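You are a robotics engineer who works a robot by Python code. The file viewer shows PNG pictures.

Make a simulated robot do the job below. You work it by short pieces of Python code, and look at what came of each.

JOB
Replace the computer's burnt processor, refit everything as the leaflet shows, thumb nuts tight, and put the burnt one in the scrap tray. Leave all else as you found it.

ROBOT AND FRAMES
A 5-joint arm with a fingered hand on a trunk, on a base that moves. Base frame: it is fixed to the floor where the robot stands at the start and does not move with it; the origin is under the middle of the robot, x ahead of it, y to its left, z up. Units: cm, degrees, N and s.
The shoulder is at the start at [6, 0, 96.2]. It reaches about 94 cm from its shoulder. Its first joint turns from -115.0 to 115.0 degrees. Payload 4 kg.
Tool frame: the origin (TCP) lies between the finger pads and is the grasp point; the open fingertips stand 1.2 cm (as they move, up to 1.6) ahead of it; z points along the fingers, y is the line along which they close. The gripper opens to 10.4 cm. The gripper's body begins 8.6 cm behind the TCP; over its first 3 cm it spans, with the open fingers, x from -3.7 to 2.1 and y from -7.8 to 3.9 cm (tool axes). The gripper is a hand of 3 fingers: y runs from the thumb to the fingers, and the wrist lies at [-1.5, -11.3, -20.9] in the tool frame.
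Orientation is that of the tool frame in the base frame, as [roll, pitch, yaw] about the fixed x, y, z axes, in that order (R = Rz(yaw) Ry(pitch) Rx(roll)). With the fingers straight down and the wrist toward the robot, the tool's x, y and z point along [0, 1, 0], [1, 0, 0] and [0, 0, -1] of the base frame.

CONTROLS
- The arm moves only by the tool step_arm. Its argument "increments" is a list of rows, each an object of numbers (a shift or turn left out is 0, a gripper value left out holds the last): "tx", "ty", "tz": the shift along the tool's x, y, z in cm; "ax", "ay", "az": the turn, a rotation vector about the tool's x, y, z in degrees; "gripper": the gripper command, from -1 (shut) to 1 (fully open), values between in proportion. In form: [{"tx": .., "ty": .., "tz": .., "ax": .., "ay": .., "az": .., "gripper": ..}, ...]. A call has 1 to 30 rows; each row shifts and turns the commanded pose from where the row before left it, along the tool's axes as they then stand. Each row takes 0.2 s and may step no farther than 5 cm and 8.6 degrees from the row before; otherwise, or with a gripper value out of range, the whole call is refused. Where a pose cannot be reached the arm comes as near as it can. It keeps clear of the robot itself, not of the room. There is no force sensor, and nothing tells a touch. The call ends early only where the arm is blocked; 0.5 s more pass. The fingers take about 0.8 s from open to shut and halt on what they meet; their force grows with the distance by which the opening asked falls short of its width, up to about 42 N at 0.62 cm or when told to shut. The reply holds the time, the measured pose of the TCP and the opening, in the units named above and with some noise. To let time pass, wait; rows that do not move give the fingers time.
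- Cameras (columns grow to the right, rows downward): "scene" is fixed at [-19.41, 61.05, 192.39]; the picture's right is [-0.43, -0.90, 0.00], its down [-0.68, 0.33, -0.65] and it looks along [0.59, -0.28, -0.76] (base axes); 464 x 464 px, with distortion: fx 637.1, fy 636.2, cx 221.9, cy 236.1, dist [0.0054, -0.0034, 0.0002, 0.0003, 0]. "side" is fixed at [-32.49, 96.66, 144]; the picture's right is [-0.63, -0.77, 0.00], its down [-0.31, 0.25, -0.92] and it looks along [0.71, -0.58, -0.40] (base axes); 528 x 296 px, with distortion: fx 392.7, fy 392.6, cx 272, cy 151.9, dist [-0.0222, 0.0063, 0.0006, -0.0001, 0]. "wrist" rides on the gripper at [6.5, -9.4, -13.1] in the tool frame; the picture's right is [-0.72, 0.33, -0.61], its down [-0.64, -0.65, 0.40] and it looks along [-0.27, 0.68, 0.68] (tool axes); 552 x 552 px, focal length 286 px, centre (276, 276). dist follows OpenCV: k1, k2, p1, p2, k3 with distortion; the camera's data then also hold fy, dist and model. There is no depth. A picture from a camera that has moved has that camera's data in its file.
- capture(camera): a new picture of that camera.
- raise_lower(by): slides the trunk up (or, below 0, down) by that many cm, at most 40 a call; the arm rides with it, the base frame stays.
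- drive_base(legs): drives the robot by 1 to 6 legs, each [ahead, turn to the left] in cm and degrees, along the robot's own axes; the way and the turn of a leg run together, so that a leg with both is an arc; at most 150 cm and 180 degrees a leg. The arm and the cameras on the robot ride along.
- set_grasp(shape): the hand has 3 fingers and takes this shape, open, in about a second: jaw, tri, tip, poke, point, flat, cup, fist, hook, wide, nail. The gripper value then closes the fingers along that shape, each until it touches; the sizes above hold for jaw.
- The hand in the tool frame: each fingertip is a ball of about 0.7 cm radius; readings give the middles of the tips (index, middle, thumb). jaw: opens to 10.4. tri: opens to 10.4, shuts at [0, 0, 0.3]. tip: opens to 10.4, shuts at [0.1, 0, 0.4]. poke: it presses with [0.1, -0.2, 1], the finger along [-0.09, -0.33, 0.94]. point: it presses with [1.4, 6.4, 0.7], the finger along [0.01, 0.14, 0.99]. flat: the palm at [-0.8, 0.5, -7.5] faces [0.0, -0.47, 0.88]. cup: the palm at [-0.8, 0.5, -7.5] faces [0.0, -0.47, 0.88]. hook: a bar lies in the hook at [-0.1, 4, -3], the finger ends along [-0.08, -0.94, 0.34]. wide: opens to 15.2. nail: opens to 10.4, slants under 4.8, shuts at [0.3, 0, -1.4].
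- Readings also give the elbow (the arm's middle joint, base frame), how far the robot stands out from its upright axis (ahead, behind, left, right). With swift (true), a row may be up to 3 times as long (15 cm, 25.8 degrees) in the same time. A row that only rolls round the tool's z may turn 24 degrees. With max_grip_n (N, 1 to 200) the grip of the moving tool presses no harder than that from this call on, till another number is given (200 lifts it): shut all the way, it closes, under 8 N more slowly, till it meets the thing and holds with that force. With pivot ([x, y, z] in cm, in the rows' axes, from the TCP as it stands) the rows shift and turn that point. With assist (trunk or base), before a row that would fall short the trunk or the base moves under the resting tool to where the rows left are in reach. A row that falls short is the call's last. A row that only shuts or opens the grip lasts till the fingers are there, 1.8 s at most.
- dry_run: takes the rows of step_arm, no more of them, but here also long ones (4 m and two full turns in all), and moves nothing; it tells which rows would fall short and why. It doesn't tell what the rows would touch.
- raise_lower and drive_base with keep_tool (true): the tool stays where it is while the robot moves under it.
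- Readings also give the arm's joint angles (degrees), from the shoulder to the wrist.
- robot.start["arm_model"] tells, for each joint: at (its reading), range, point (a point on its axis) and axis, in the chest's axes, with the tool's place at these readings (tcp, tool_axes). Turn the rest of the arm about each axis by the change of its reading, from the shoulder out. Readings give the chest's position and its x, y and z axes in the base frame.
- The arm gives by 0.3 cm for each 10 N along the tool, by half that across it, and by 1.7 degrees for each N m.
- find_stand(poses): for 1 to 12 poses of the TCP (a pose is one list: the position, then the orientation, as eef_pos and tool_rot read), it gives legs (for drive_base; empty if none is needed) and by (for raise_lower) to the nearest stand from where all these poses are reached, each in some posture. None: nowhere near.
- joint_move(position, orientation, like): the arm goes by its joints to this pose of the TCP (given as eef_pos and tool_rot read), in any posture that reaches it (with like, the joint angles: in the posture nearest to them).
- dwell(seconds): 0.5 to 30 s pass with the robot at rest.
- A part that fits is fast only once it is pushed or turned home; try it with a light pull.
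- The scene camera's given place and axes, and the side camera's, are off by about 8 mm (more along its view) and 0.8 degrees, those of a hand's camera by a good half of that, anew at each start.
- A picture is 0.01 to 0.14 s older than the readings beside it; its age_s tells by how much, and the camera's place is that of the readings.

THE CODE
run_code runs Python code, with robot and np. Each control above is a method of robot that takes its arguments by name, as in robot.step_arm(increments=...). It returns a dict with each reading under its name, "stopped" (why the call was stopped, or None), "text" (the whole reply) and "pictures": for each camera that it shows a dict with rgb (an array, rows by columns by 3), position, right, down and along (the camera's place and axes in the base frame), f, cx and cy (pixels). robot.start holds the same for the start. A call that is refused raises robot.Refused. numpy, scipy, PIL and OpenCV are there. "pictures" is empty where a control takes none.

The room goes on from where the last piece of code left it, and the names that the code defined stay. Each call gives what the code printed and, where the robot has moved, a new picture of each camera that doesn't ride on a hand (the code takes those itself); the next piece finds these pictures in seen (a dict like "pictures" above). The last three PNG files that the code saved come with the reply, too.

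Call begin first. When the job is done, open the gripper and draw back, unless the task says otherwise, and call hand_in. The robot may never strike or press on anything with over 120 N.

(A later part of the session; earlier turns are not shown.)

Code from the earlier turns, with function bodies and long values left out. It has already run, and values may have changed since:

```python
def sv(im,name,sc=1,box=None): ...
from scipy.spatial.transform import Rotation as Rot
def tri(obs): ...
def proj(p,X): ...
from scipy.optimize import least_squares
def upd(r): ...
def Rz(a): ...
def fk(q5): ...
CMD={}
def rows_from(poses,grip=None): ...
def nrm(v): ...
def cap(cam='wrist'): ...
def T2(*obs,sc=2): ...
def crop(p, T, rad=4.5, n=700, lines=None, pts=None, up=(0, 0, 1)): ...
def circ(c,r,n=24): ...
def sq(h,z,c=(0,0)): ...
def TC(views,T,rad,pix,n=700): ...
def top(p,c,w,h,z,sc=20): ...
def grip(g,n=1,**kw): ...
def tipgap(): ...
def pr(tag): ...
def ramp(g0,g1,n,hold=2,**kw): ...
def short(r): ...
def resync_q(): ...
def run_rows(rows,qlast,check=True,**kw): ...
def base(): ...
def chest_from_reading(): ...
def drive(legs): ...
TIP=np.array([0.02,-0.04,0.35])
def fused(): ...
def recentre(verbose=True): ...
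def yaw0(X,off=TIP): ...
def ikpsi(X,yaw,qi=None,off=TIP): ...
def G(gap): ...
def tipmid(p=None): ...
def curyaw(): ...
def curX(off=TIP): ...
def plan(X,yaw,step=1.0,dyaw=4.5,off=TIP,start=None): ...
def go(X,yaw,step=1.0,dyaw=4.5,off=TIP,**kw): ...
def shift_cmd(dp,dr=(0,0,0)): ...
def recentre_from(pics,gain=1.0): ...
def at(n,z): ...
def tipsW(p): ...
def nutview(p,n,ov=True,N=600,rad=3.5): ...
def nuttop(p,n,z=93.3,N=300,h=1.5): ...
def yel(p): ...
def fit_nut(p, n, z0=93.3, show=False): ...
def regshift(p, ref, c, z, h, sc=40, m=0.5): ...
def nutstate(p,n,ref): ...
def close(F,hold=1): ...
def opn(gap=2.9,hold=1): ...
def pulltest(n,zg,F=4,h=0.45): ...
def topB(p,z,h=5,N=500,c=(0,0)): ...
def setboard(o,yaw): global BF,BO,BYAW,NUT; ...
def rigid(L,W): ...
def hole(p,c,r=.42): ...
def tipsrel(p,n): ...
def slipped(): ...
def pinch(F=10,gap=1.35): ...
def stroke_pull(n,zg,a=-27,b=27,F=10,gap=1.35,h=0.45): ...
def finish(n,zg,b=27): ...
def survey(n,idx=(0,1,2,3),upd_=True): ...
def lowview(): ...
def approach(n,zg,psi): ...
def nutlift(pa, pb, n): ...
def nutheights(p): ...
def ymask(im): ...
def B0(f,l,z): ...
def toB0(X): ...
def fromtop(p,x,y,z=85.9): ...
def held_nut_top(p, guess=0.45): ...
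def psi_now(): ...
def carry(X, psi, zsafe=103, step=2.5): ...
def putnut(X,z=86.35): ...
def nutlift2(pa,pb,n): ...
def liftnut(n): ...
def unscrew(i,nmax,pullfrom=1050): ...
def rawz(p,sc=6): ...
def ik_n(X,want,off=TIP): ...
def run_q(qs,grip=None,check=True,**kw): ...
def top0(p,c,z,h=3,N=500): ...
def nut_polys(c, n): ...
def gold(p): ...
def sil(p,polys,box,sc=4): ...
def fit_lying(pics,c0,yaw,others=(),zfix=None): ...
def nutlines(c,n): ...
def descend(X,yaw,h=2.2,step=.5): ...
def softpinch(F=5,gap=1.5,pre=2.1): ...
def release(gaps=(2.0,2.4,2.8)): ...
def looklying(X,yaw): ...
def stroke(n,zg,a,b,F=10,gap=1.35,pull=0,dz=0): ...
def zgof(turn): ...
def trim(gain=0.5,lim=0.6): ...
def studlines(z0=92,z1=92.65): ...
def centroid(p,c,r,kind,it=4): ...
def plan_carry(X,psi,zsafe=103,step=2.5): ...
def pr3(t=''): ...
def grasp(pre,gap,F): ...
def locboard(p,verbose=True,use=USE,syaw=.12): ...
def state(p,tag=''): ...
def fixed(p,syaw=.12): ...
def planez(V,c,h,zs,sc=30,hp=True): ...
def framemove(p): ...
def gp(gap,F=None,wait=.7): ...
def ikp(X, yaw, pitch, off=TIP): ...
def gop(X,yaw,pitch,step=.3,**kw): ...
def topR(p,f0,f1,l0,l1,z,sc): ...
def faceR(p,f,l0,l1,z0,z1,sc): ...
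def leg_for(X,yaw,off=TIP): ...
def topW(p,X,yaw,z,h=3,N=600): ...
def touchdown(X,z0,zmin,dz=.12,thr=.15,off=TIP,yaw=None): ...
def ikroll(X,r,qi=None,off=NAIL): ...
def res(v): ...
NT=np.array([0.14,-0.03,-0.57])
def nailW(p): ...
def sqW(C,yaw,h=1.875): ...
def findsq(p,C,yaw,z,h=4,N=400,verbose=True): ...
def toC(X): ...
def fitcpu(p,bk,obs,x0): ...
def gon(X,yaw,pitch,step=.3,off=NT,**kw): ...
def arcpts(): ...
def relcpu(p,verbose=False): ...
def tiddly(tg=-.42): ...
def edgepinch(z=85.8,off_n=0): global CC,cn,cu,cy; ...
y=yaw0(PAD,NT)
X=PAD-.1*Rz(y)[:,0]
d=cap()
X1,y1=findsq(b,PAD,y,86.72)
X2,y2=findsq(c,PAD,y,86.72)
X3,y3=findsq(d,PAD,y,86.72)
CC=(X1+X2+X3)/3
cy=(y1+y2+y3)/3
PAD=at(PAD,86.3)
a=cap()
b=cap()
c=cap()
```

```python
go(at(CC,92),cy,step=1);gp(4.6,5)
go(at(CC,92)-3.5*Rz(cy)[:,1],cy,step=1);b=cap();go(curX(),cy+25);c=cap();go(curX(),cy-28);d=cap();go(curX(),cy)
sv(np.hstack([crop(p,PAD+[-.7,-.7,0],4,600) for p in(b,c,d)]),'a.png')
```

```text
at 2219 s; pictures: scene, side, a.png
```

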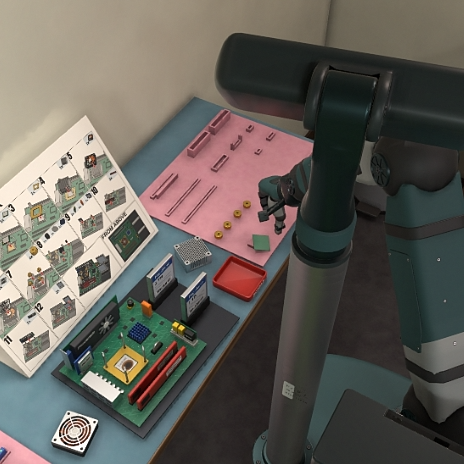

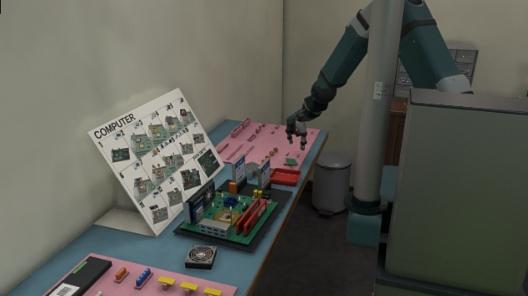

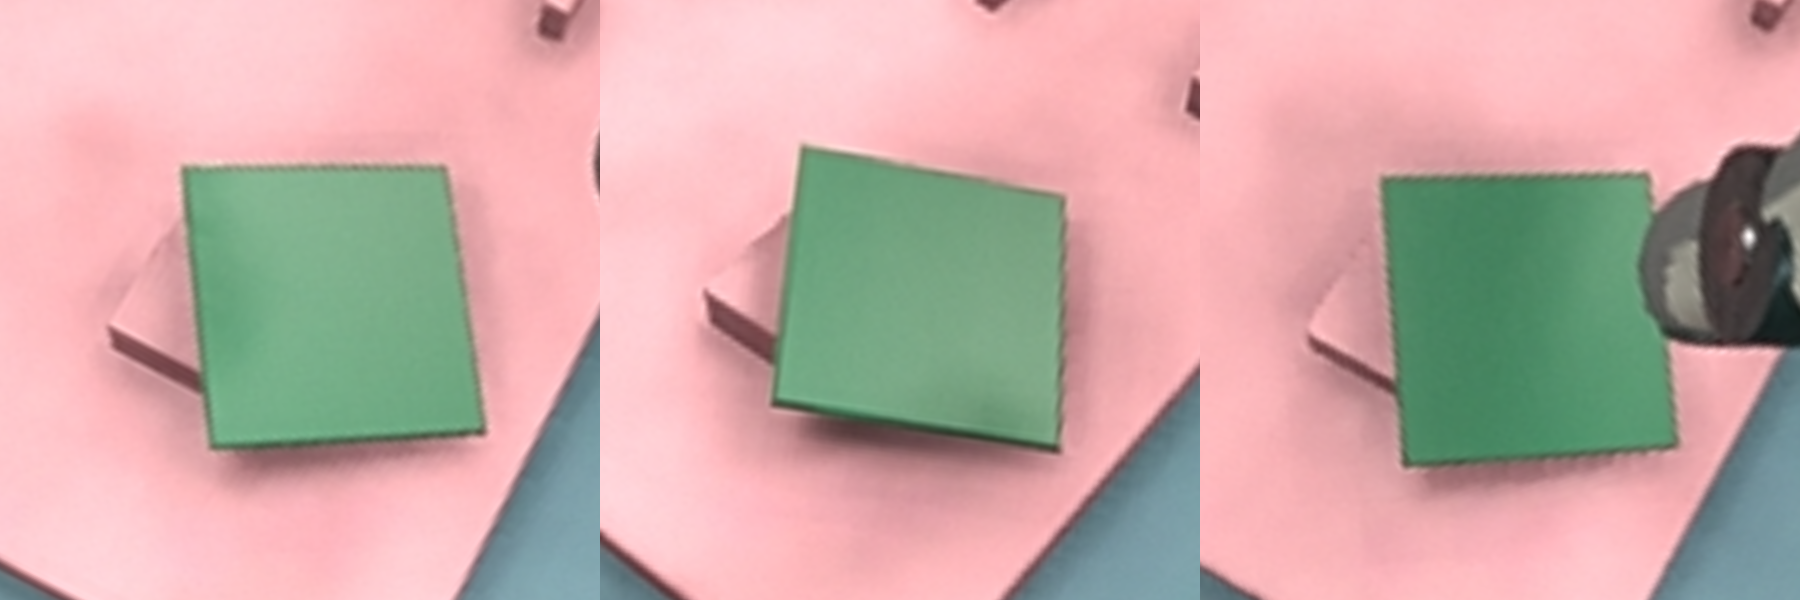

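```python
bks=[]
for p in(b,c,d): crop(p,PAD+[-.7,-.7,0],4,600);bks.append(crop.back)
px=[[(182,166),(203,146),(181,176)],[(446,166),(466,198),(447,173)],[(486,430),(460,444),(479,446)],[(210,445),(173,399),(204,466)]]
Cn=[]
for o in px:
    X,e=tri([bk(*q) for bk,q in zip(bks,o)]);Cn.append(X);print(X,np.round(e,2),toB0(X))
X,e=tri([bk(*q) for bk,q in zip(bks,[(108,325),(105,291),(109,331)])]);print('pad fl',X,e,PAD+Rz(33)@[-1.125,1.3,0])
Cn=np.array(Cn);nn=nrm(np.cross(Cn[2]-Cn[0],Cn[1]-Cn[3]));print(Cn.mean(0),nn,np.degrees(np.arccos(abs(nn[2]))),[np.linalg.norm(Cn[i]-Cn[i-1]) for i in range(4)])
```

```text
[58.59 15.34 87.85] [0.04 0.02 0.03] [ -2.58 -39.47  87.85]
[57.39 12.05 87.  ] [0.04 0.02 0.04] [ -5.21 -41.79  87.  ]
[54.04 13.42 86.47] [0.03 0.03 0.03] [ -7.5  -38.99  86.47]
[55.22 16.7  87.26] [0.05 0.03 0.05] [ -4.89 -36.67  87.26]
pad fl [57.58 17.   86.66] [0.04533898690999487, 0.017963980931595187, 0.028765956400983998] [55.96 15.71 86.3 ]
[56.31 14.38 87.14] [-0.22 -0.16  0.96] 15.977868880786263 [np.float64(3.67822841505206), np.float64(3.6041571430844086), np.float64(3.65502405127598), np.float64(3.5754404564537596)]
at 2219 s; pictures: none, as the robot has not moved
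```

```python
gp(.4,5);E=np.array([56.0,12.68,86.5]);dn=Rz(72)[:,0]
go(at(E-1.5*dn,90),-9,step=1);trim(.5);go(at(E-1.5*dn,87.2),-9,step=.7);trim(.5);go(E-1.5*dn,-9,step=.35);v=[cap()]
go(E-.2*dn,-9,step=.2);v.append(cap());go(at(E+.55*dn,86.6),-9,step=.15);v.append(cap())
sv(np.hstack([crop(p,PAD+[-.7,-.7,0],4,600) for p in v]),'a.png')
```

```text
at 2229 s; pictures: scene, side, a.png
```

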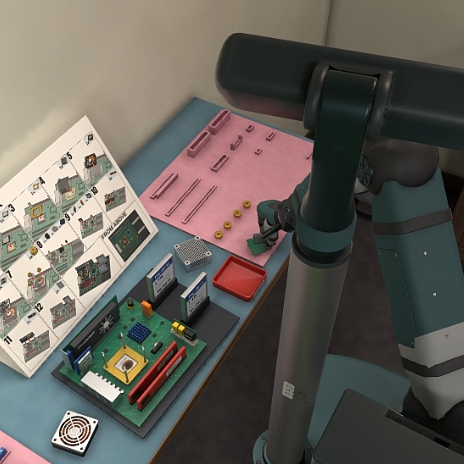

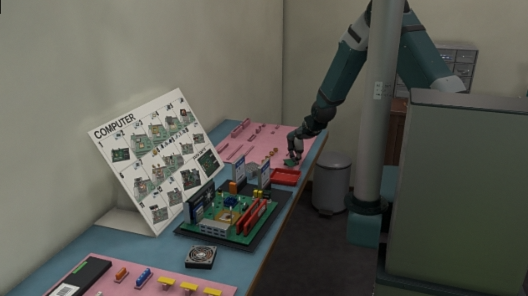

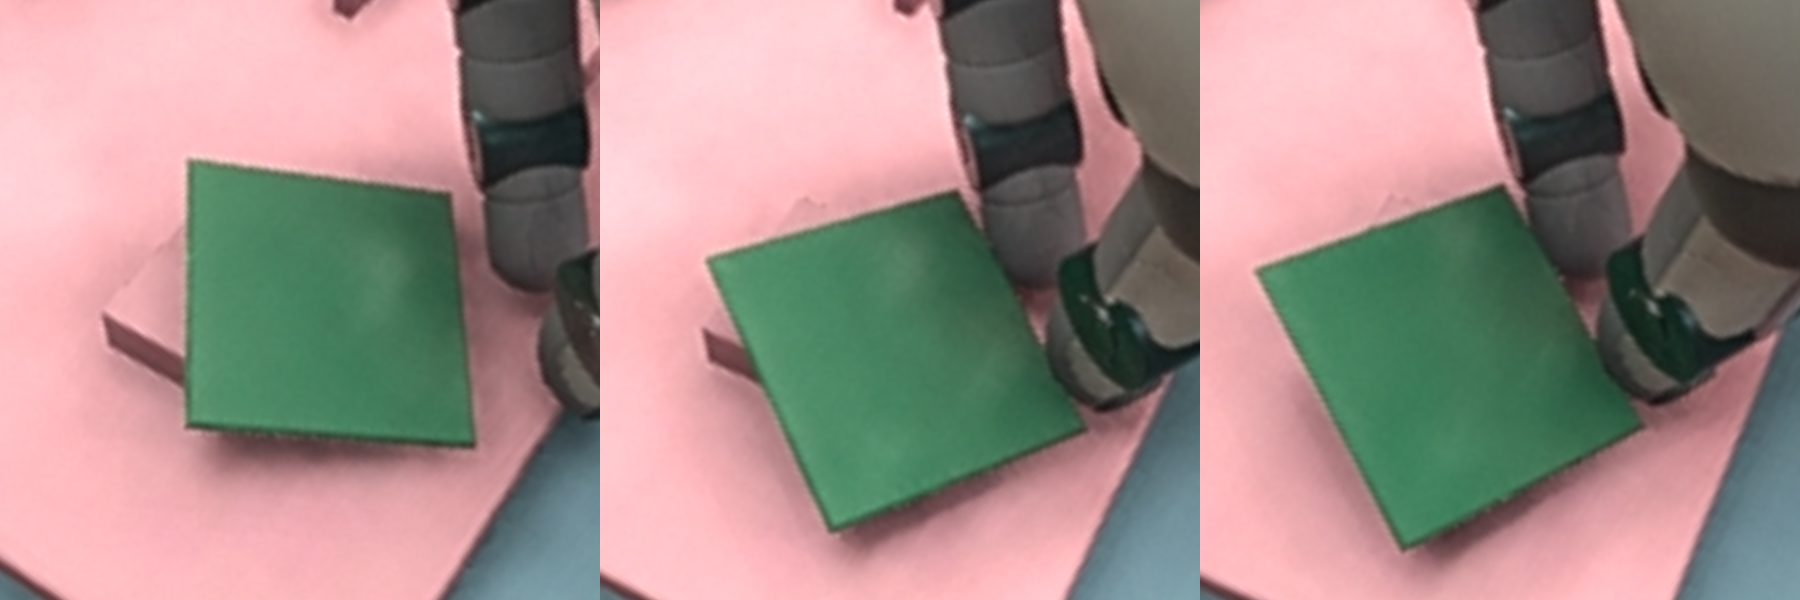

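```python
go(at(E-.4*dn,86.6),-9,step=.4);go(at(E-.4*dn,91),-6,step=1);upd(robot.set_grasp(shape='nail'));gp(4.3,10)
y=-4.3;go(at(PAD,91)-3*Rz(y)[:,1],y,step=1,off=NT);b,_=trim(.6,1);X1,y1=findsq(b,PAD,y,86.72);go(curX(),y+25);c=cap();X2,y2=findsq(c,PAD,y,86.72);go(curX(),y-25);d=cap();X3,y3=findsq(d,PAD,y,86.72);go(curX(),y)
CC=(X1+X2+X3)/3;cy=(y1+y2+y3)/3;print(Rz(-33)@(CC-PAD),cy)
sv(np.hstack([crop(p,PAD+[0,0,.4],3.5,600,lines=[sqW(CC,cy)]) for p in(b,c,d)]),'a.png')
```

```text
square [55.7  15.53 86.72] -1.0 4.05 3.58
square [55.75 15.56 86.72] -4.3 3.62 4.22
square [55.62 15.32 86.72] 0.3 3.89 3.62
[-1.49  1.24  0.42] -1.6584340413411456
at 2242 s; pictures: scene, side, a.png
```

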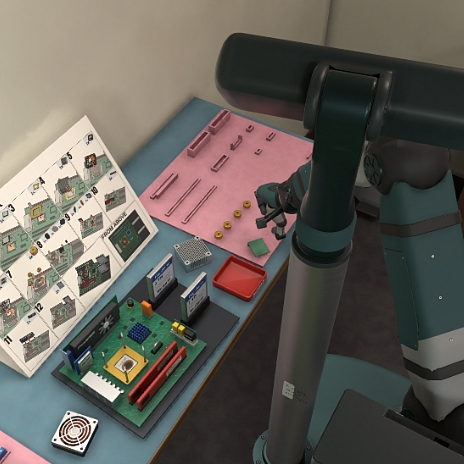

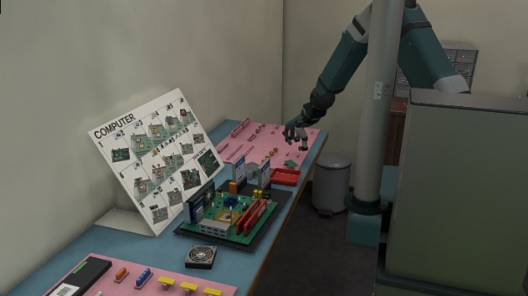

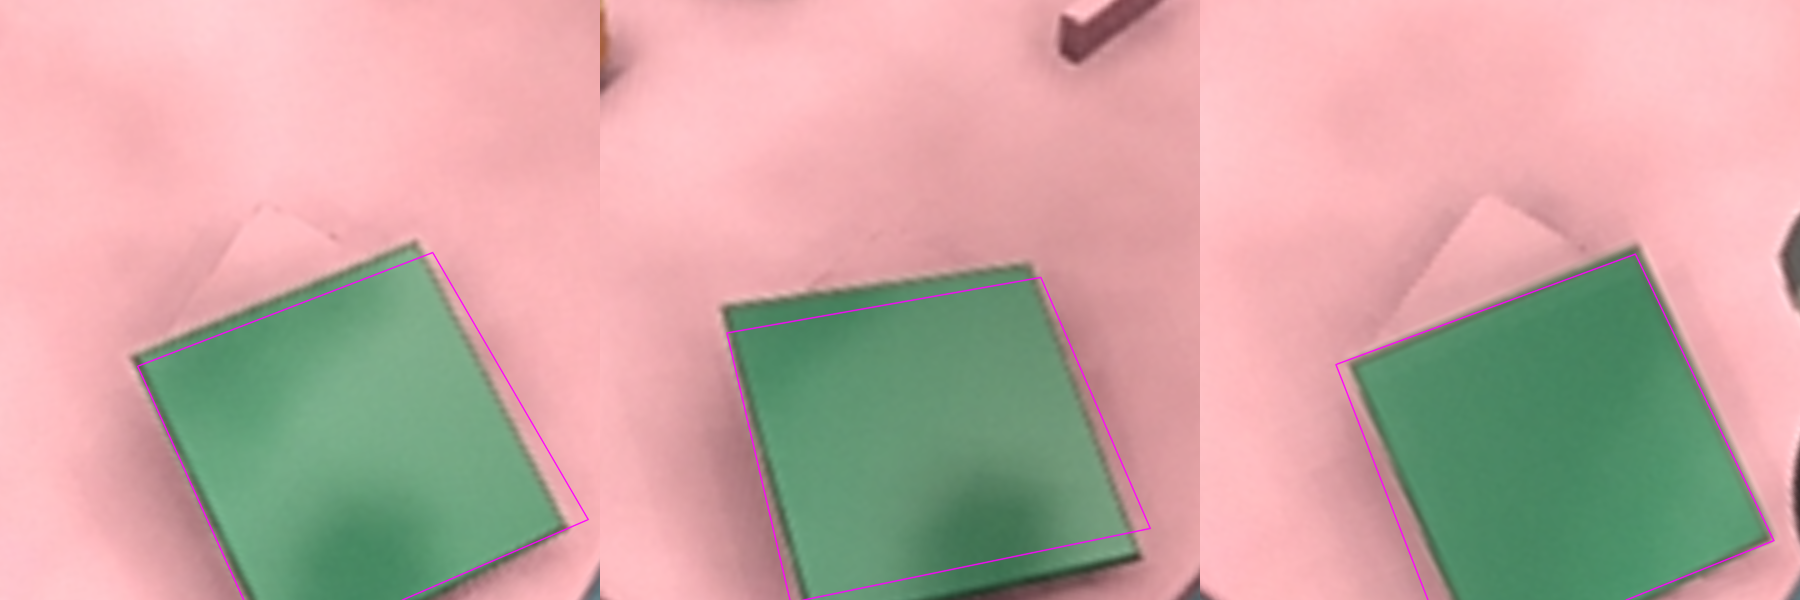

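```python
upd(robot.set_grasp(shape='tip'));gp(6.2,5);pr3()
TH=np.array([0.0,-3.8,0.3]);E=np.array([55.7,15.45,0])+Rz(-2)@[-1.9,-.15,0];du=Rz(-3)[:,0]
go(at(E-1.4*du,90),-4,step=1,off=TH);trim(.5);go(at(E-1.4*du,87.2),-4,step=.7,off=TH);trim(.5);go(at(E-1.4*du,86.5),-4,step=.35,off=TH);v=[cap()]
go(at(E-.1*du,86.5),-4,step=.2,off=TH);v.append(cap());go(at(E+.5*du,86.55),-4,step=.15,off=TH);v.append(cap())
for p in v: findsq(p,PAD,-4,86.72)
sv(np.hstack([crop(p,PAD+[-1.2,0,0],4.3,600) for p in v]),'a.png')
```

```text
6.55 6.42 [[-0.08, 3.84, 0.39], [-0.86, -0.47, -4.74], [-0.02, -3.98, 0.32]] 2245.4
square [55.66 15.44 86.72] -4.0 4.06 3.44
square [55.89 15.28 86.72] -5.1 3.5 4.4
square [56.7  14.99 86.72] -15.3 3.37 4.52
at 2252 s; pictures: scene, side, a.png
```

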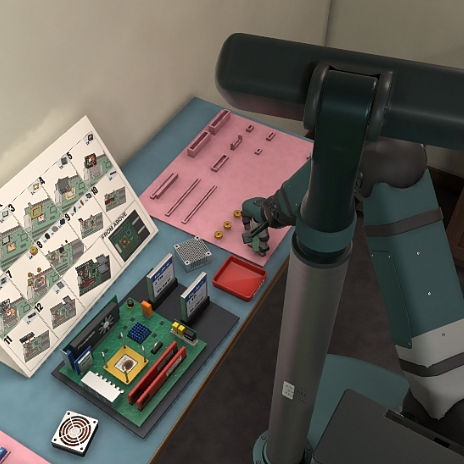

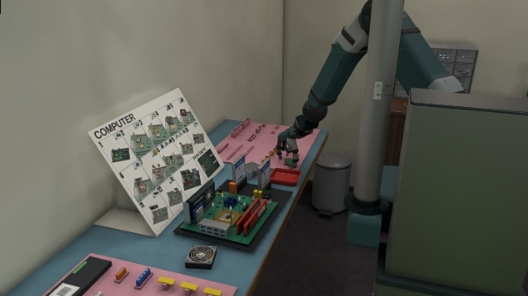

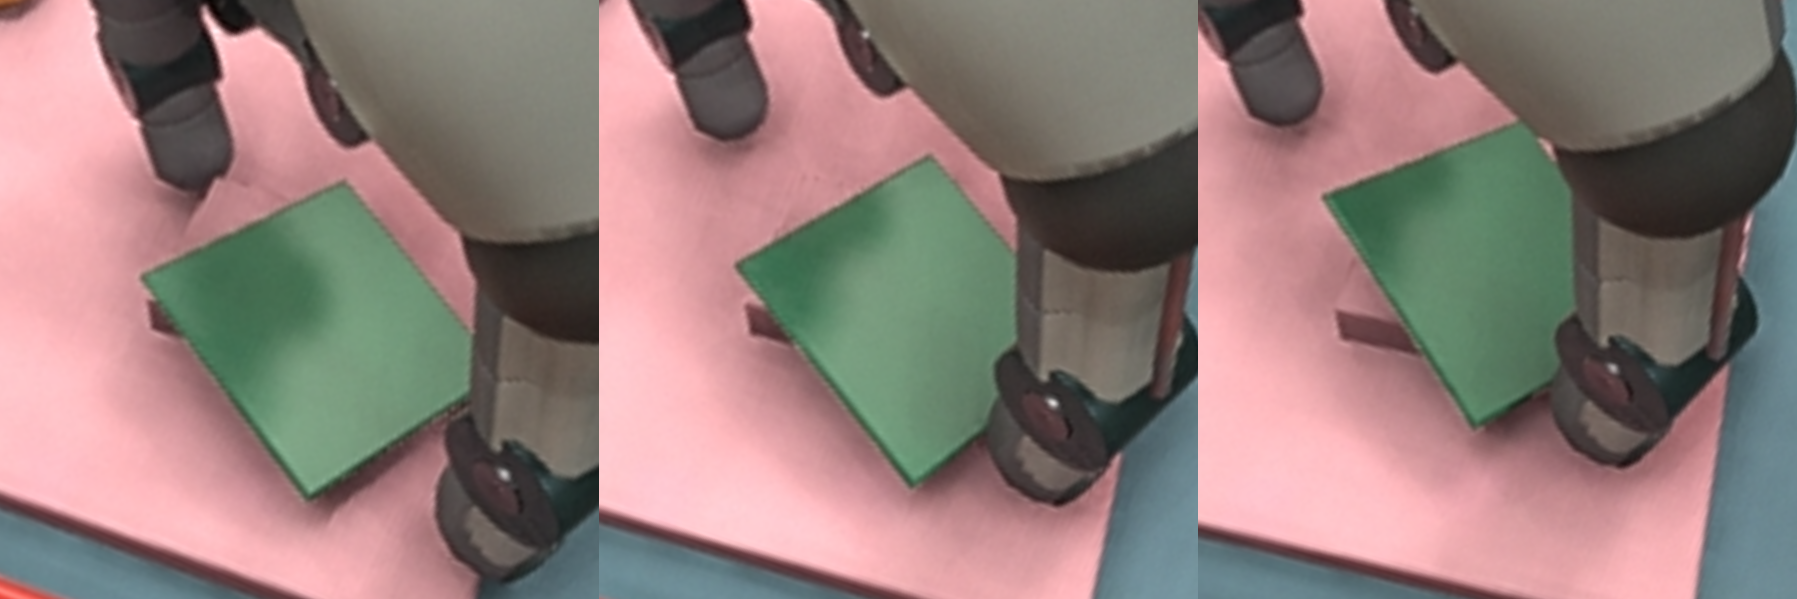

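```python
c=cap();im=crop(c,PAD+[-.8,0,.5],3.5,900,pts=tipsW(c)[::2],lines=[[PAD+Rz(33)@[x*1.125,y*1.3,0] for x,y in[(1,1),(1,-1),(-1,-1),(-1,1),(1,1)]]]);bk=crop.back;sv(im,'a.png');print(tipsW(c)[::2],PAD)
```

```text
[array([61.98, 14.84, 86.47]), array([54.11, 15.33, 86.59])] [57.62 15.24 86.3 ]
at 2252 s; pictures: a.png
```

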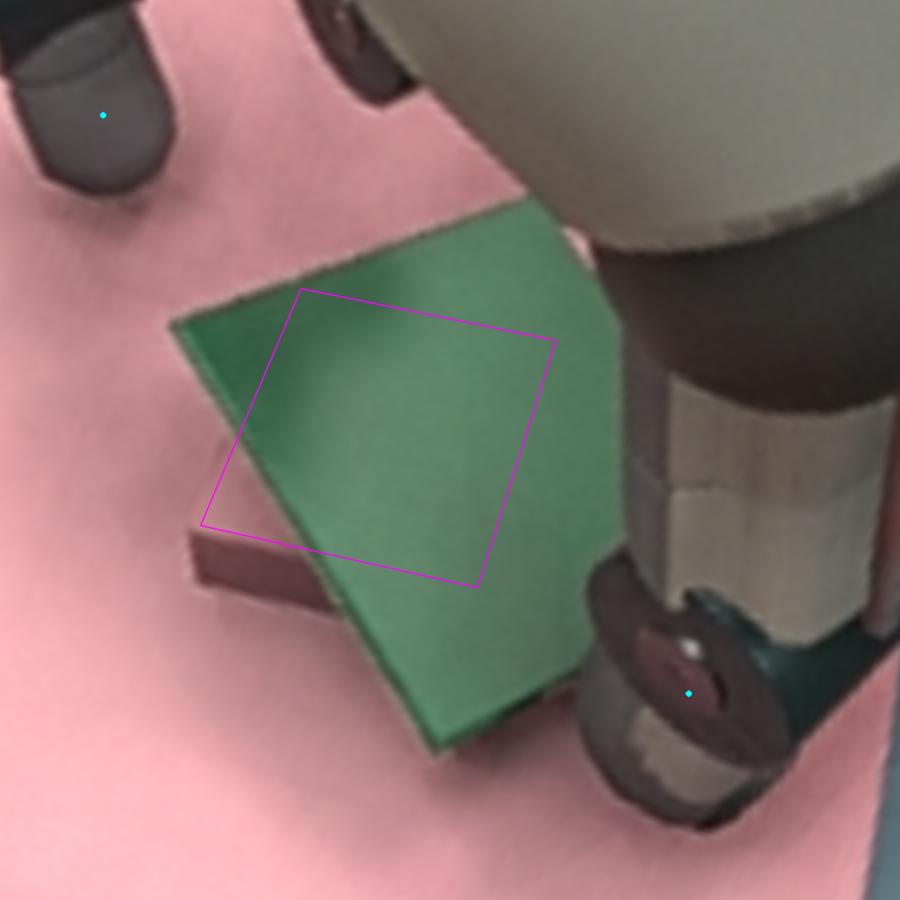

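```python
obs=[((1.865,1.865,0),(170,326)),((-1.865,1.865,0),(437,740)),((1.865,-1.865,0),(535,194))]
uv=np.array([bk(*o[1])[1:] for o in obs])
pf=[PAD+Rz(33)@[-1.125,y,0] for y in(1.3,-1.3)]
def res(v):
    Rr=Rot.from_euler('xyz',v[3:6],degrees=True).as_matrix()
    r=list((proj(c,np.array([v[:3]+Rr@np.array(s) for s,_ in obs]))-uv).ravel())
    r+=[3*(((q-v[:3])@Rr[:,2])+.47) for q in pf]
    return r
for x0 in([56.4,15,86.9,10,-15,-12],[56.4,15,86.9,0,-25,-12]):
    o=least_squares(res,x0);Rr=Rot.from_euler('xyz',o.x[3:6],degrees=True).as_matrix();print(o.x,np.round(o.fun,2))
    print([o.x[:3]+Rr@[x*1.865,y*1.865,0] for x,y in[(1,1),(1,-1),(-1,-1),(-1,1)]])
```

```text
[ 56.63  14.97  86.84  14.28 -16.53  -7.42] [ 0.   -0.11 -0.    0.05  0.02  0.05  0.04  0.11]
[array([58.51, 16.55, 87.82]), array([58.3 , 12.93, 86.93]), array([54.75, 13.39, 85.87]), array([54.96, 17.01, 86.75])]
[ 56.63  14.97  86.84  14.28 -16.53  -7.42] [ 0.   -0.11 -0.    0.05  0.02  0.05  0.04  0.11]
[array([58.51, 16.55, 87.82]), array([58.3 , 12.93, 86.93]), array([54.75, 13.39, 85.87]), array([54.96, 17.01, 86.75])]
at 2252 s; pictures: none, as the robot has not moved
```

```python
def thoff(g): return np.array([0,-(g+1.4)/2-.12,.3])
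TX=curX(thoff(6.2))
def pinchmove(TX,g0,g1,p0_,p1_,yaw,n,TX1=None,**kw):
    TX1=TX if TX1 is None else TX1
    qs=[ikp(TX+(TX1-TX)*k/n,yaw,p0_+(p1_-p0_)*k/n,thoff(g0+(g1-g0)*k/n)) for k in range(1,n+1)]
    rows=rows_from([fk(q) for q in qs])
    for k,r in enumerate(rows): r['gripper']=G(g0+(g1-g0)*(k+1)/n)
    run_rows(rows,qs[-1],True,**kw)
pinchmove(TX,6.2,6.2,0,6,-4,3);a=cap()
pinchmove(TX,6.2,4.1,6,7.5,-4,6,TX+[.05,0,0],max_grip_n=4);b=cap();pr3();print(tipsW(a)[::2],tipsW(b)[::2])
sv(np.hstack([crop(p,PAD+[-.8,0,.5],3.8,700,pts=tipsW(p)[::2]) for p in(a,b)]),'a.png')
```

```text
 3.86 4.14 [[-0.03, 2.73, 0.33], [-0.94, -0.37, -4.83], [0.06, -2.81, 0.31]] 2254.6
[array([61.82, 14.71, 87.29]), array([54.19, 15.29, 86.53])] [array([59.77, 14.86, 87.3 ]), array([54.29, 15.33, 86.57])]
at 2255 s; pictures: scene, side, a.png
```

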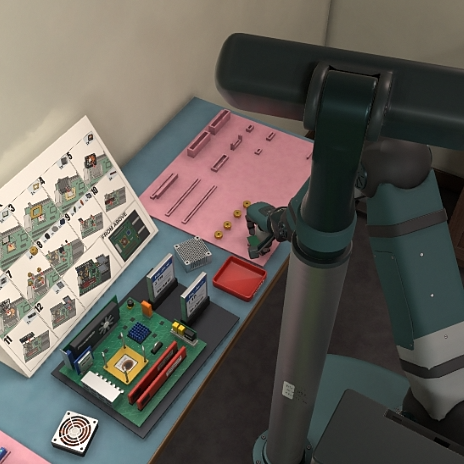

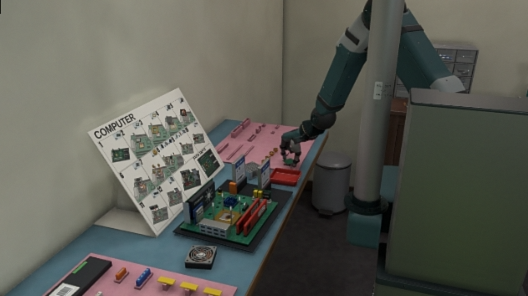

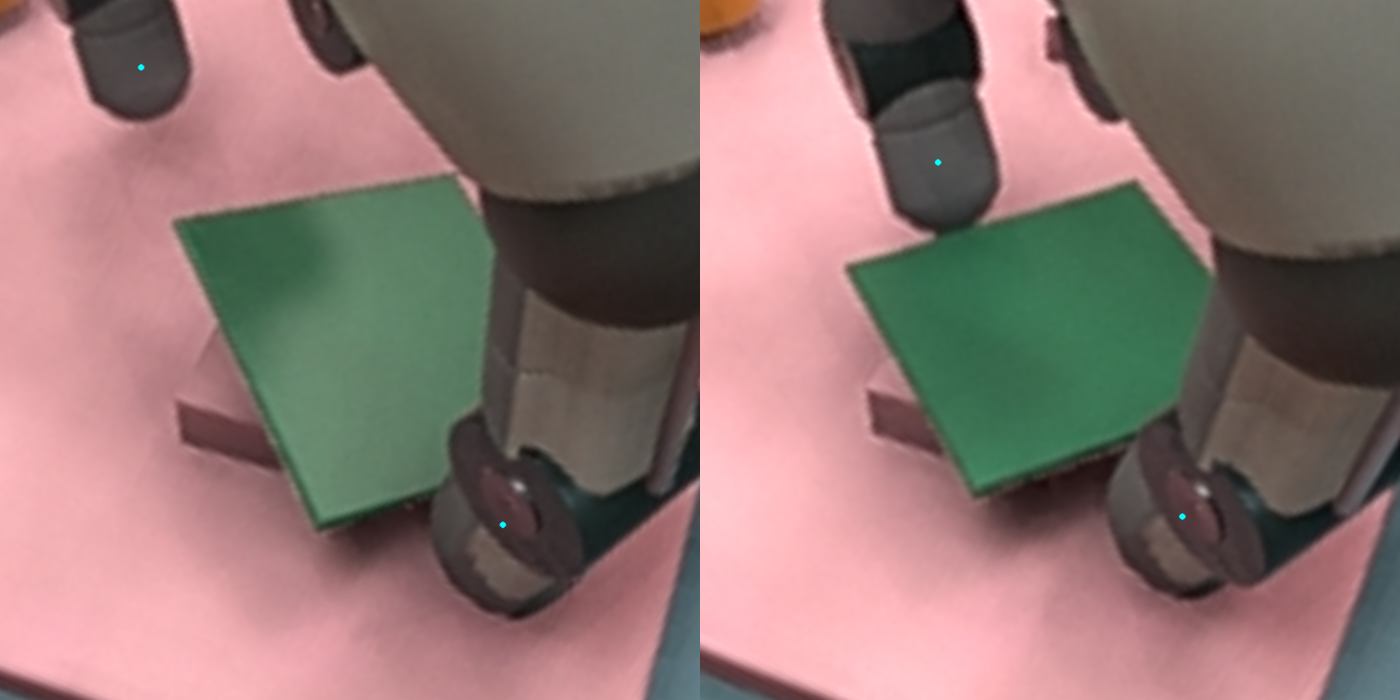

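```python
gp(5.2,5);gon(at(curX(TIP),91),-4,0,step=1,off=TIP);upd(robot.set_grasp(shape='nail'));gp(4.3,10)
y=-4.3;go(at(PAD,91)-3.5*Rz(y)[:,1]-[.7,0,0],y,step=1,off=NT);b,_=trim(.6,1);X1,y1=findsq(b,PAD,y,86.72);go(curX(),y+25);c=cap();X2,y2=findsq(c,PAD,y,86.72);go(curX(),y-25);d=cap();X3,y3=findsq(d,PAD,y,86.72);go(curX(),y)
CC=(X1+X2+X3)/3;cy=(y1+y2+y3)/3;print(Rz(-33)@(CC-PAD),cy)
sv(np.hstack([crop(p,CC,3.5,600,lines=[sqW(CC,cy)]) for p in(b,c,d)]),'a.png')
```

```text
square [57.02 14.9  86.72] -8.6 3.74 3.78
square [57.05 14.88 86.72] -9.3 3.77 3.81
square [57.   14.87 86.72] -8.4 3.74 3.76
[-0.69  0.03  0.42] -8.78229710261027
at 2270 s; pictures: scene, side, a.png
```

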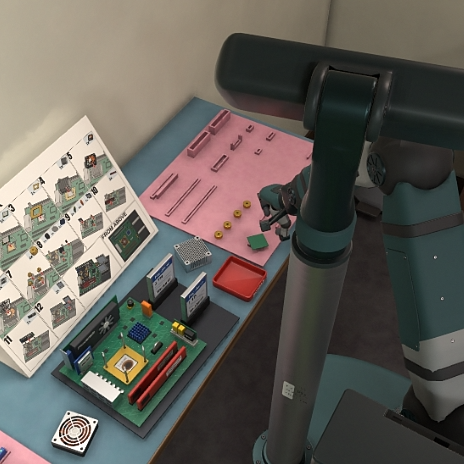

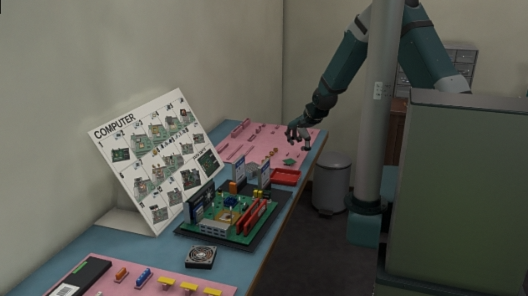

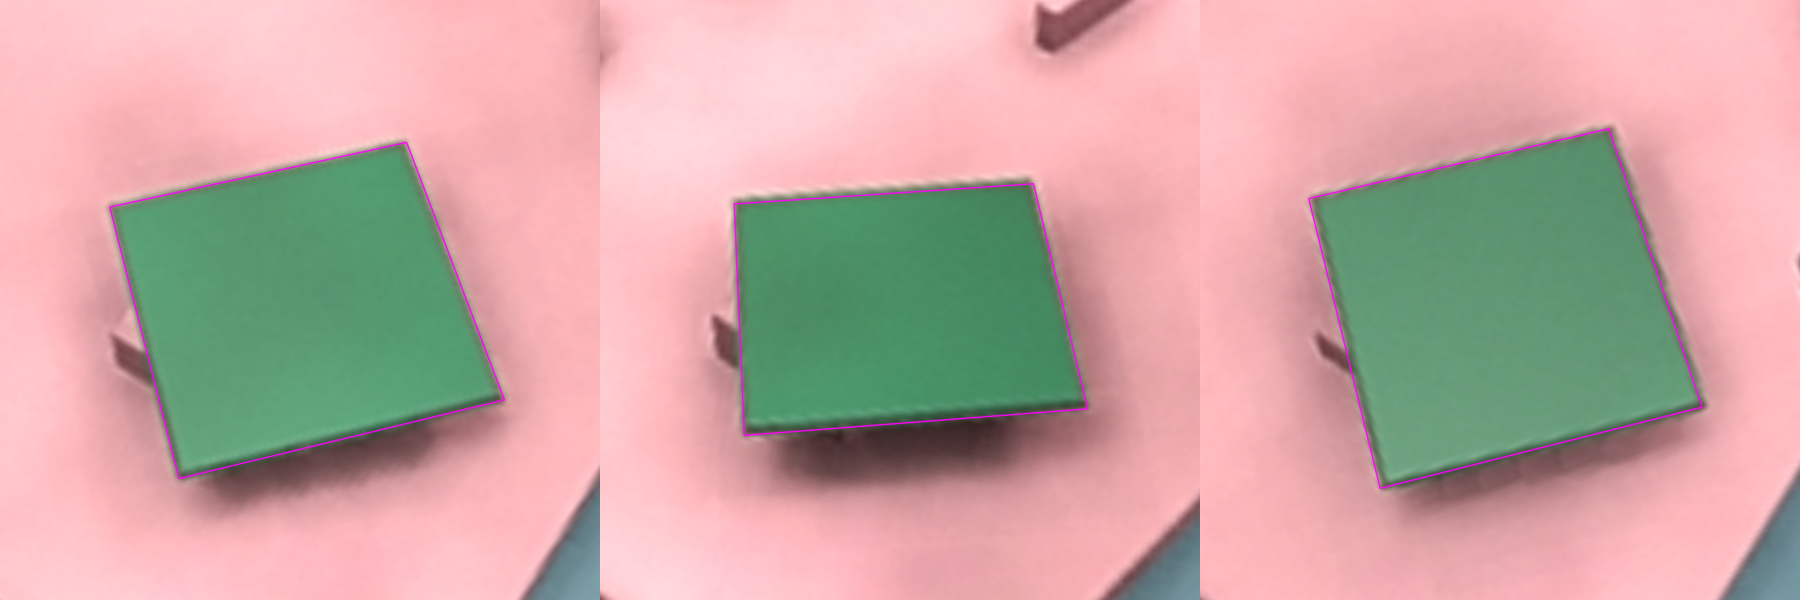

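```python
def relcpu(p,zc=85.93):
    X,y=findsq(p,CC,cy,zc,3.2,400,False);d=nailW(p)-X;return np.array([d@Rz(y)[:,0],d@Rz(y)[:,1],nailW(p)[2]]),X,y
cu=Rz(cy)[:,0];cn=Rz(cy)[:,1];off_n=-1.3;Xp=CC-.2*cu+off_n*cn
go(at(Xp,88.3),cy,step=1,off=NT);trim(.5)
for zz in(87.4,86.95):
    go(at(Xp,zz),cy,step=.5,off=NT);c=cap();r,_,_=relcpu(c,86.74);print(r);Xp=Xp+.6*(-.2-r[0])*cu+.6*(off_n-r[1])*cn
go(at(Xp,86.6),cy,off=NT);c=cap();print(relcpu(c,86.74)[0])
gp(2.0,10,.5);pr3('shut');b=cap();print(nailW(b));v=[c,b]
if tipgap()>3:
    go(at(Xp+.12*cn,87.4),cy,step=.8,off=NT);pr3('lift');v.append(cap())
sv(np.hstack([crop(p,CC+[0,0,.5],3.5,600,lines=[sqW(CC,cy)]) for p in v]),'a.png')
```

```text
[-0.22 -1.35 87.37]
[-0.19 -1.24 86.93]
[-0.11 -1.25 86.52]
shut 2.97 3.21 [[0.23, 2.23, -1.37], [-0.85, -0.31, -5.81], [0.18, -2.38, -1.36]] 2275.2
[56.66 13.76 86.54]
lift 2.91 3.15 [[0.2, 2.12, -1.4], [-0.87, -0.26, -5.8], [0.22, -2.43, -1.5]] 2276.1
at 2276 s; pictures: scene, side, a.png
```

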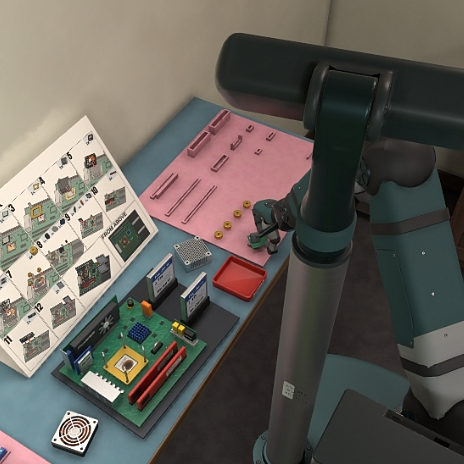

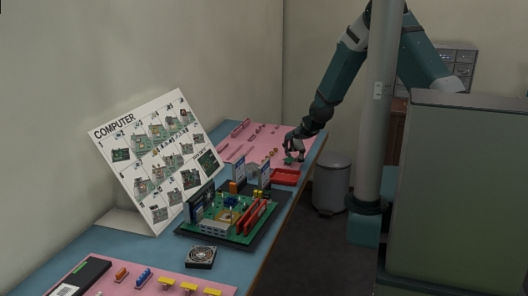

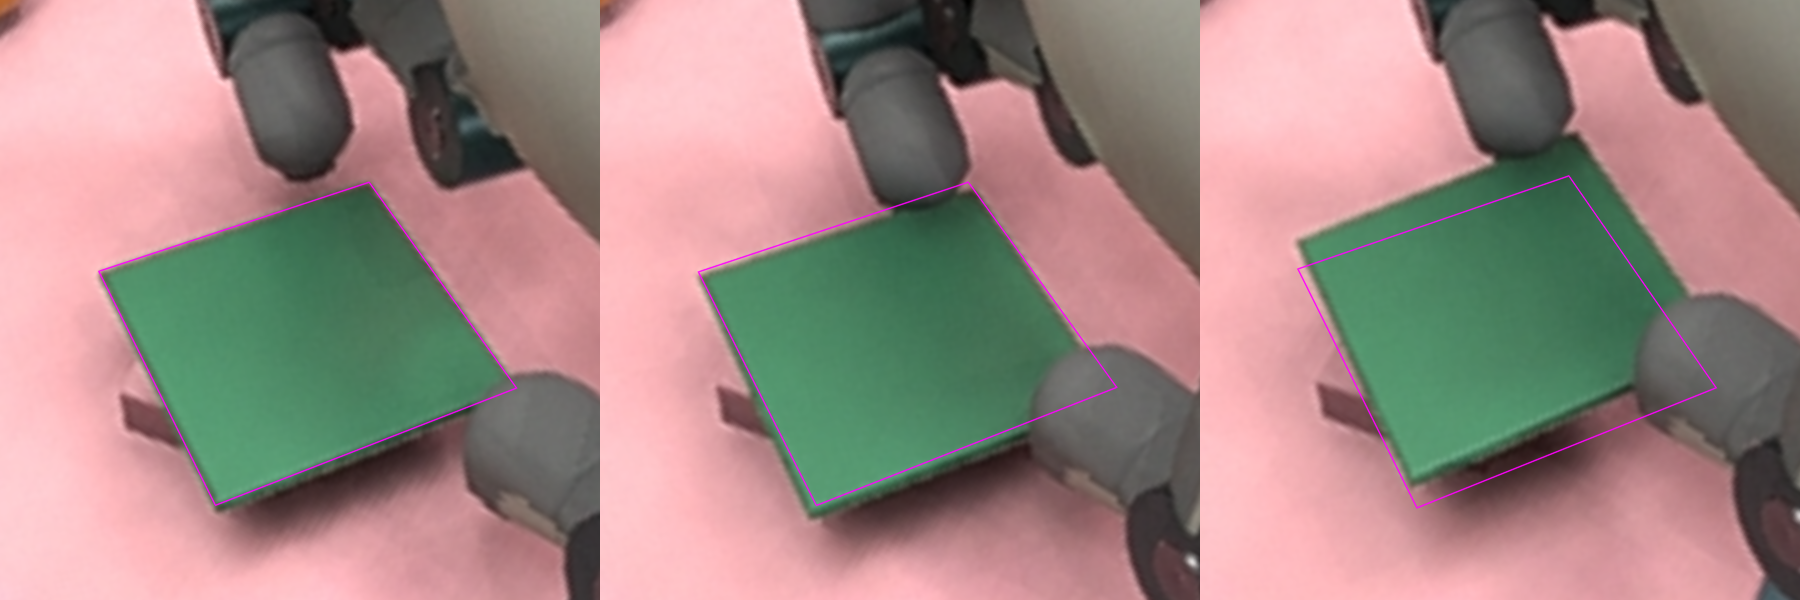

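```python
def PF(f,l,z): return at(PAD+Rz(33)@[f,l,0],z)
go(at(curX(NT),87.9),cy,step=.5,off=NT);go(PF(-.5,-4.3,87.9),cy,step=.6,off=NT);v=[cap()];pr3()
if tipgap()>2.9:
    go(PF(-.2,-4.1,88.1),15,step=.6,dyaw=3,off=NT);v.append(cap());pr3()
if tipgap()>2.9:
    go(PF(0,-3.9,88.4),36,step=.6,dyaw=2.5,off=NT);v.append(cap());pr3()
print(np.degrees(np.arccos(-CMD['R'][2,2])),v[-1]['position'],toB0(v[-1]['position']))
sv(np.hstack([crop(p,PF(0,-2.5,87),4,600) for p in v]),'a.png')
```

```text
2.01 2.16 [[0.16, 1.73, -1.36], [-0.85, -0.41, -4.67], [0.2, -1.83, -1.53]] 2278.6
0.6337536847842195 [ 51.43  18.66 100.5 ] [ -7.28 -33.14 100.5 ]
at 2279 s; pictures: scene, side, a.png
```

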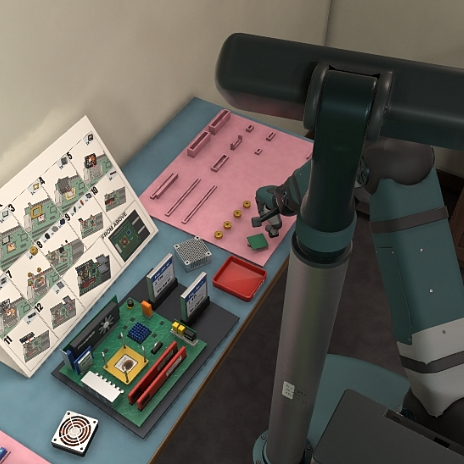

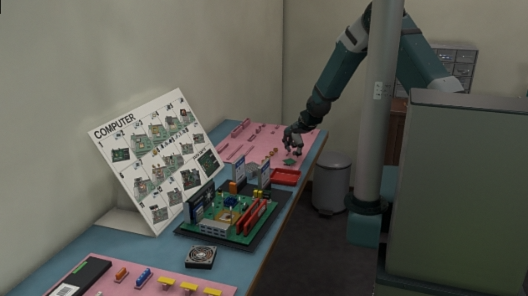

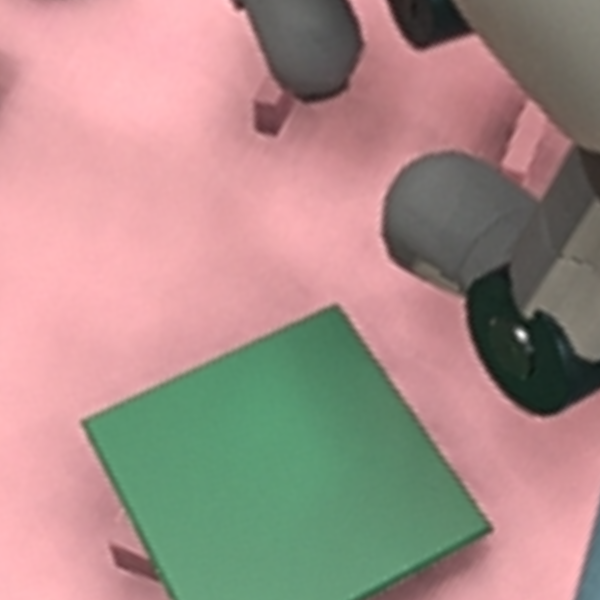

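```python
def edgepinch(z,zc,off_n,F=10):
    global CC,cy,cu,cn
    gp(4.3,F,.5);c=cap();r,CC,cy=relcpu(c,zc);cu=Rz(cy)[:,0];cn=Rz(cy)[:,1];Xp=CC-.2*cu+off_n*cn
    go(at(Xp,curX(NT)[2]),cy,step=1,off=NT)
    for zz in(z+.75,z+.35):
        go(at(Xp,zz),cy,step=.5,off=NT);c=cap();r,_,_=relcpu(c,zc);Xp=Xp+.6*(-.2-r[0])*cu+.6*(off_n-r[1])*cn
    go(at(Xp,z+.1),cy,off=NT);zc_=z+.1
    for k in range(4):
        zm=np.mean([nailW(cap())[2] for _ in range(2)]);print('  z',round(zm,2))
        if zm<z+.035:break
        zc_-=min(.1,zm-z);go(at(Xp,zc_),cy,off=NT)
    gp(2.0,F,.5);pr3('shut');return Xp
go(at(curX(NT),88.3),cy,off=NT);Xp=edgepinch(86.66,86.74,-1.25);v=[cap()]
if tipgap()>3.2:
    go(at(Xp+.12*cn,87.4),cy,step=.8,off=NT);pr3('lift');v.append(cap())
    if tipgap()>3.1:
        go(at(Xp+.3*cn,88),cy+6,step=.5,off=NT);pr3('lift');v.append(cap())
sv(np.hstack([crop(p,CC+[0,0,.5],3.5,600,lines=[sqW(CC,cy)]) for p in v]),'a.png')
```

```text
z 86.81
  z 86.63
shut 2.01 2.14 [[0.16, 1.72, -1.37], [-0.83, -0.48, -4.88], [0.14, -1.82, -1.49]] 2287.2
at 2287 s; pictures: scene, side, a.png
```

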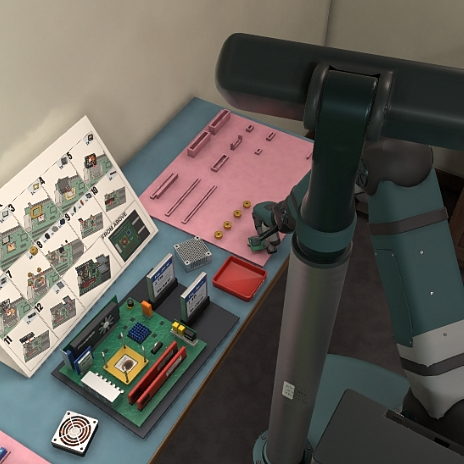

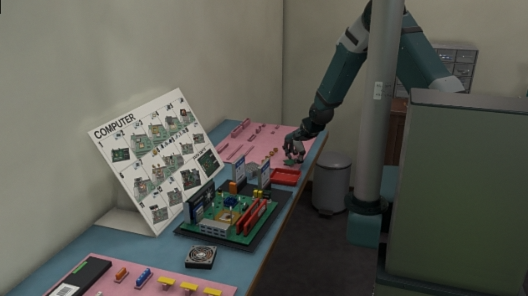

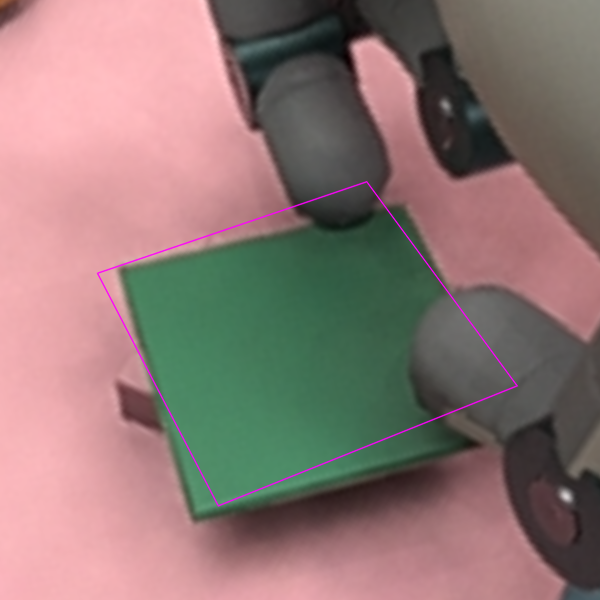

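```python
go(at(curX(NT),87.6),cy,step=.25,off=NT);go(at(curX(NT),97),yaw0(PAD,NT),step=1.5,off=NT);upd(robot.set_grasp(shape='tip'));gp(6.4,5)
d=leg_for(PAD,17);print(d);drive([[d,0]]);resync_q();recentre();y=yaw0(PAD);print(y)
carry(at(PAD,92)-3.5*Rz(y)[:,1]-[.7,0,0],0,zsafe=97);b,_=trim(.8,1.2);go(curX(),y+25);c=cap();go(curX(),y-25);d=cap();go(curX(),y)
Q=[findsq(p,PAD,0,86.72) for p in(b,c,d)]
CC=np.mean([q[0] for q in Q],0);cy=np.mean([q[1] for q in Q]);print(Rz(-33)@(CC-PAD),cy)
padl=[PAD+Rz(33)@[x*1.125,y*1.3,0] for x,y in[(1,1),(1,-1),(-1,-1),(-1,1),(1,1)]]
sv(np.hstack([crop(p,CC,3.5,600,lines=[sqW(CC,cy),padl]) for p in(b,c,d)]),'a.png')
```

```text
21.342055017496563
stopped None chest [  9.35   4.89 112.03] -56.82 shoulder B [-49.68 -30.79 112.03] err (array([ 0.17, -0.02, -0.1 ]), array([-0.01,  0.01, -0.1 ]))
recentre [0.11 0.04 0.02] [ 0.02 -0.02  0.02] 0.007
16.98524816987698
square [56.61 14.97 86.72] -15.8 3.77 3.76
square [56.68 15.06 86.72] -15.8 3.77 3.8
square [56.61 15.   86.72] -15.8 3.73 3.75
[-0.95  0.34  0.42] -15.773846944173178
at 2304 s; pictures: scene, side, a.png
```

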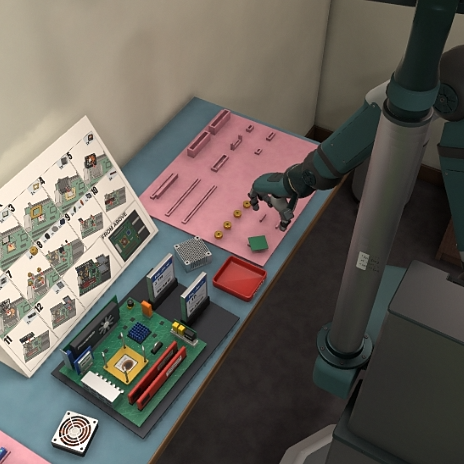

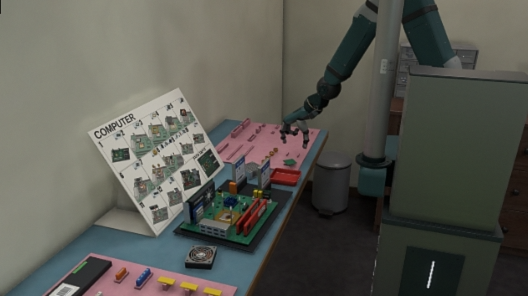

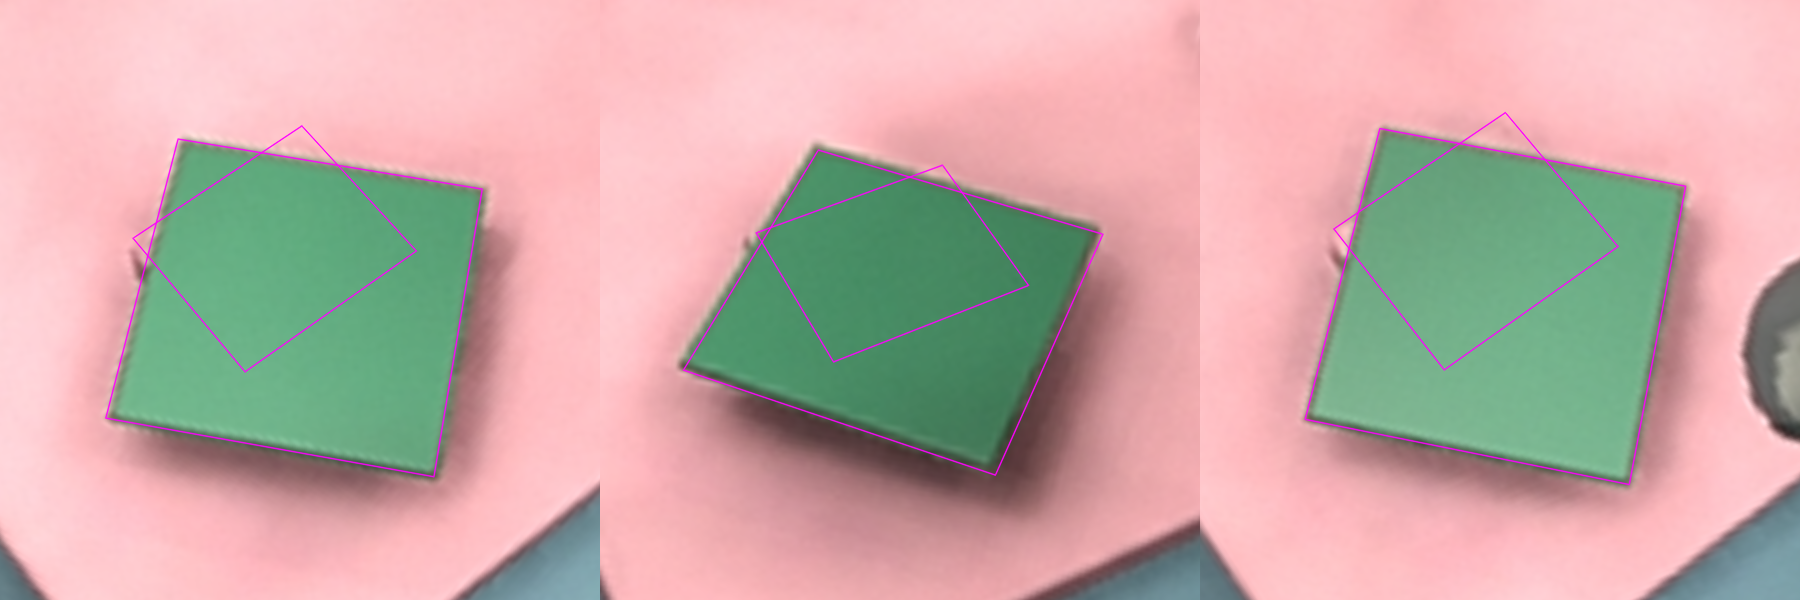

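```python
PAD=PAD+Rz(33)@[-.08,.08,0]
H=PF(-.85,.3,86.62)
go(at(H,89),8,step=1.2);trim(.5);go(at(H,87.5),8,step=.6);trim(.5);go(H,8,step=.3);v=[cap()]
gp(5.0,3);v.append(cap());go(PF(0,.15,86.62),8,step=.15);v.append(cap());gp(3.9,3);pr3();v.append(cap())
for p in v: X,y=findsq(p,PAD,0,86.72)
sv(np.hstack([crop(p,PF(-.3,0,86.7),3.8,450) for p in v]),'a.png')
```

```text
3.53 3.71 [[0.03, 2.54, 0.45], [-0.92, -0.45, -4.95], [-0.01, -2.57, 0.29]] 2313.2
square [56.56 15.01 86.72] -15.7 3.77 3.8
square [56.64 14.97 86.72] -15.7 3.77 3.9
square [56.79 15.11 86.72] -15.6 3.54 3.83
square [57.52 15.52 86.72] 1.8 4.15 3.73
at 2313 s; pictures: scene, side, a.png
```

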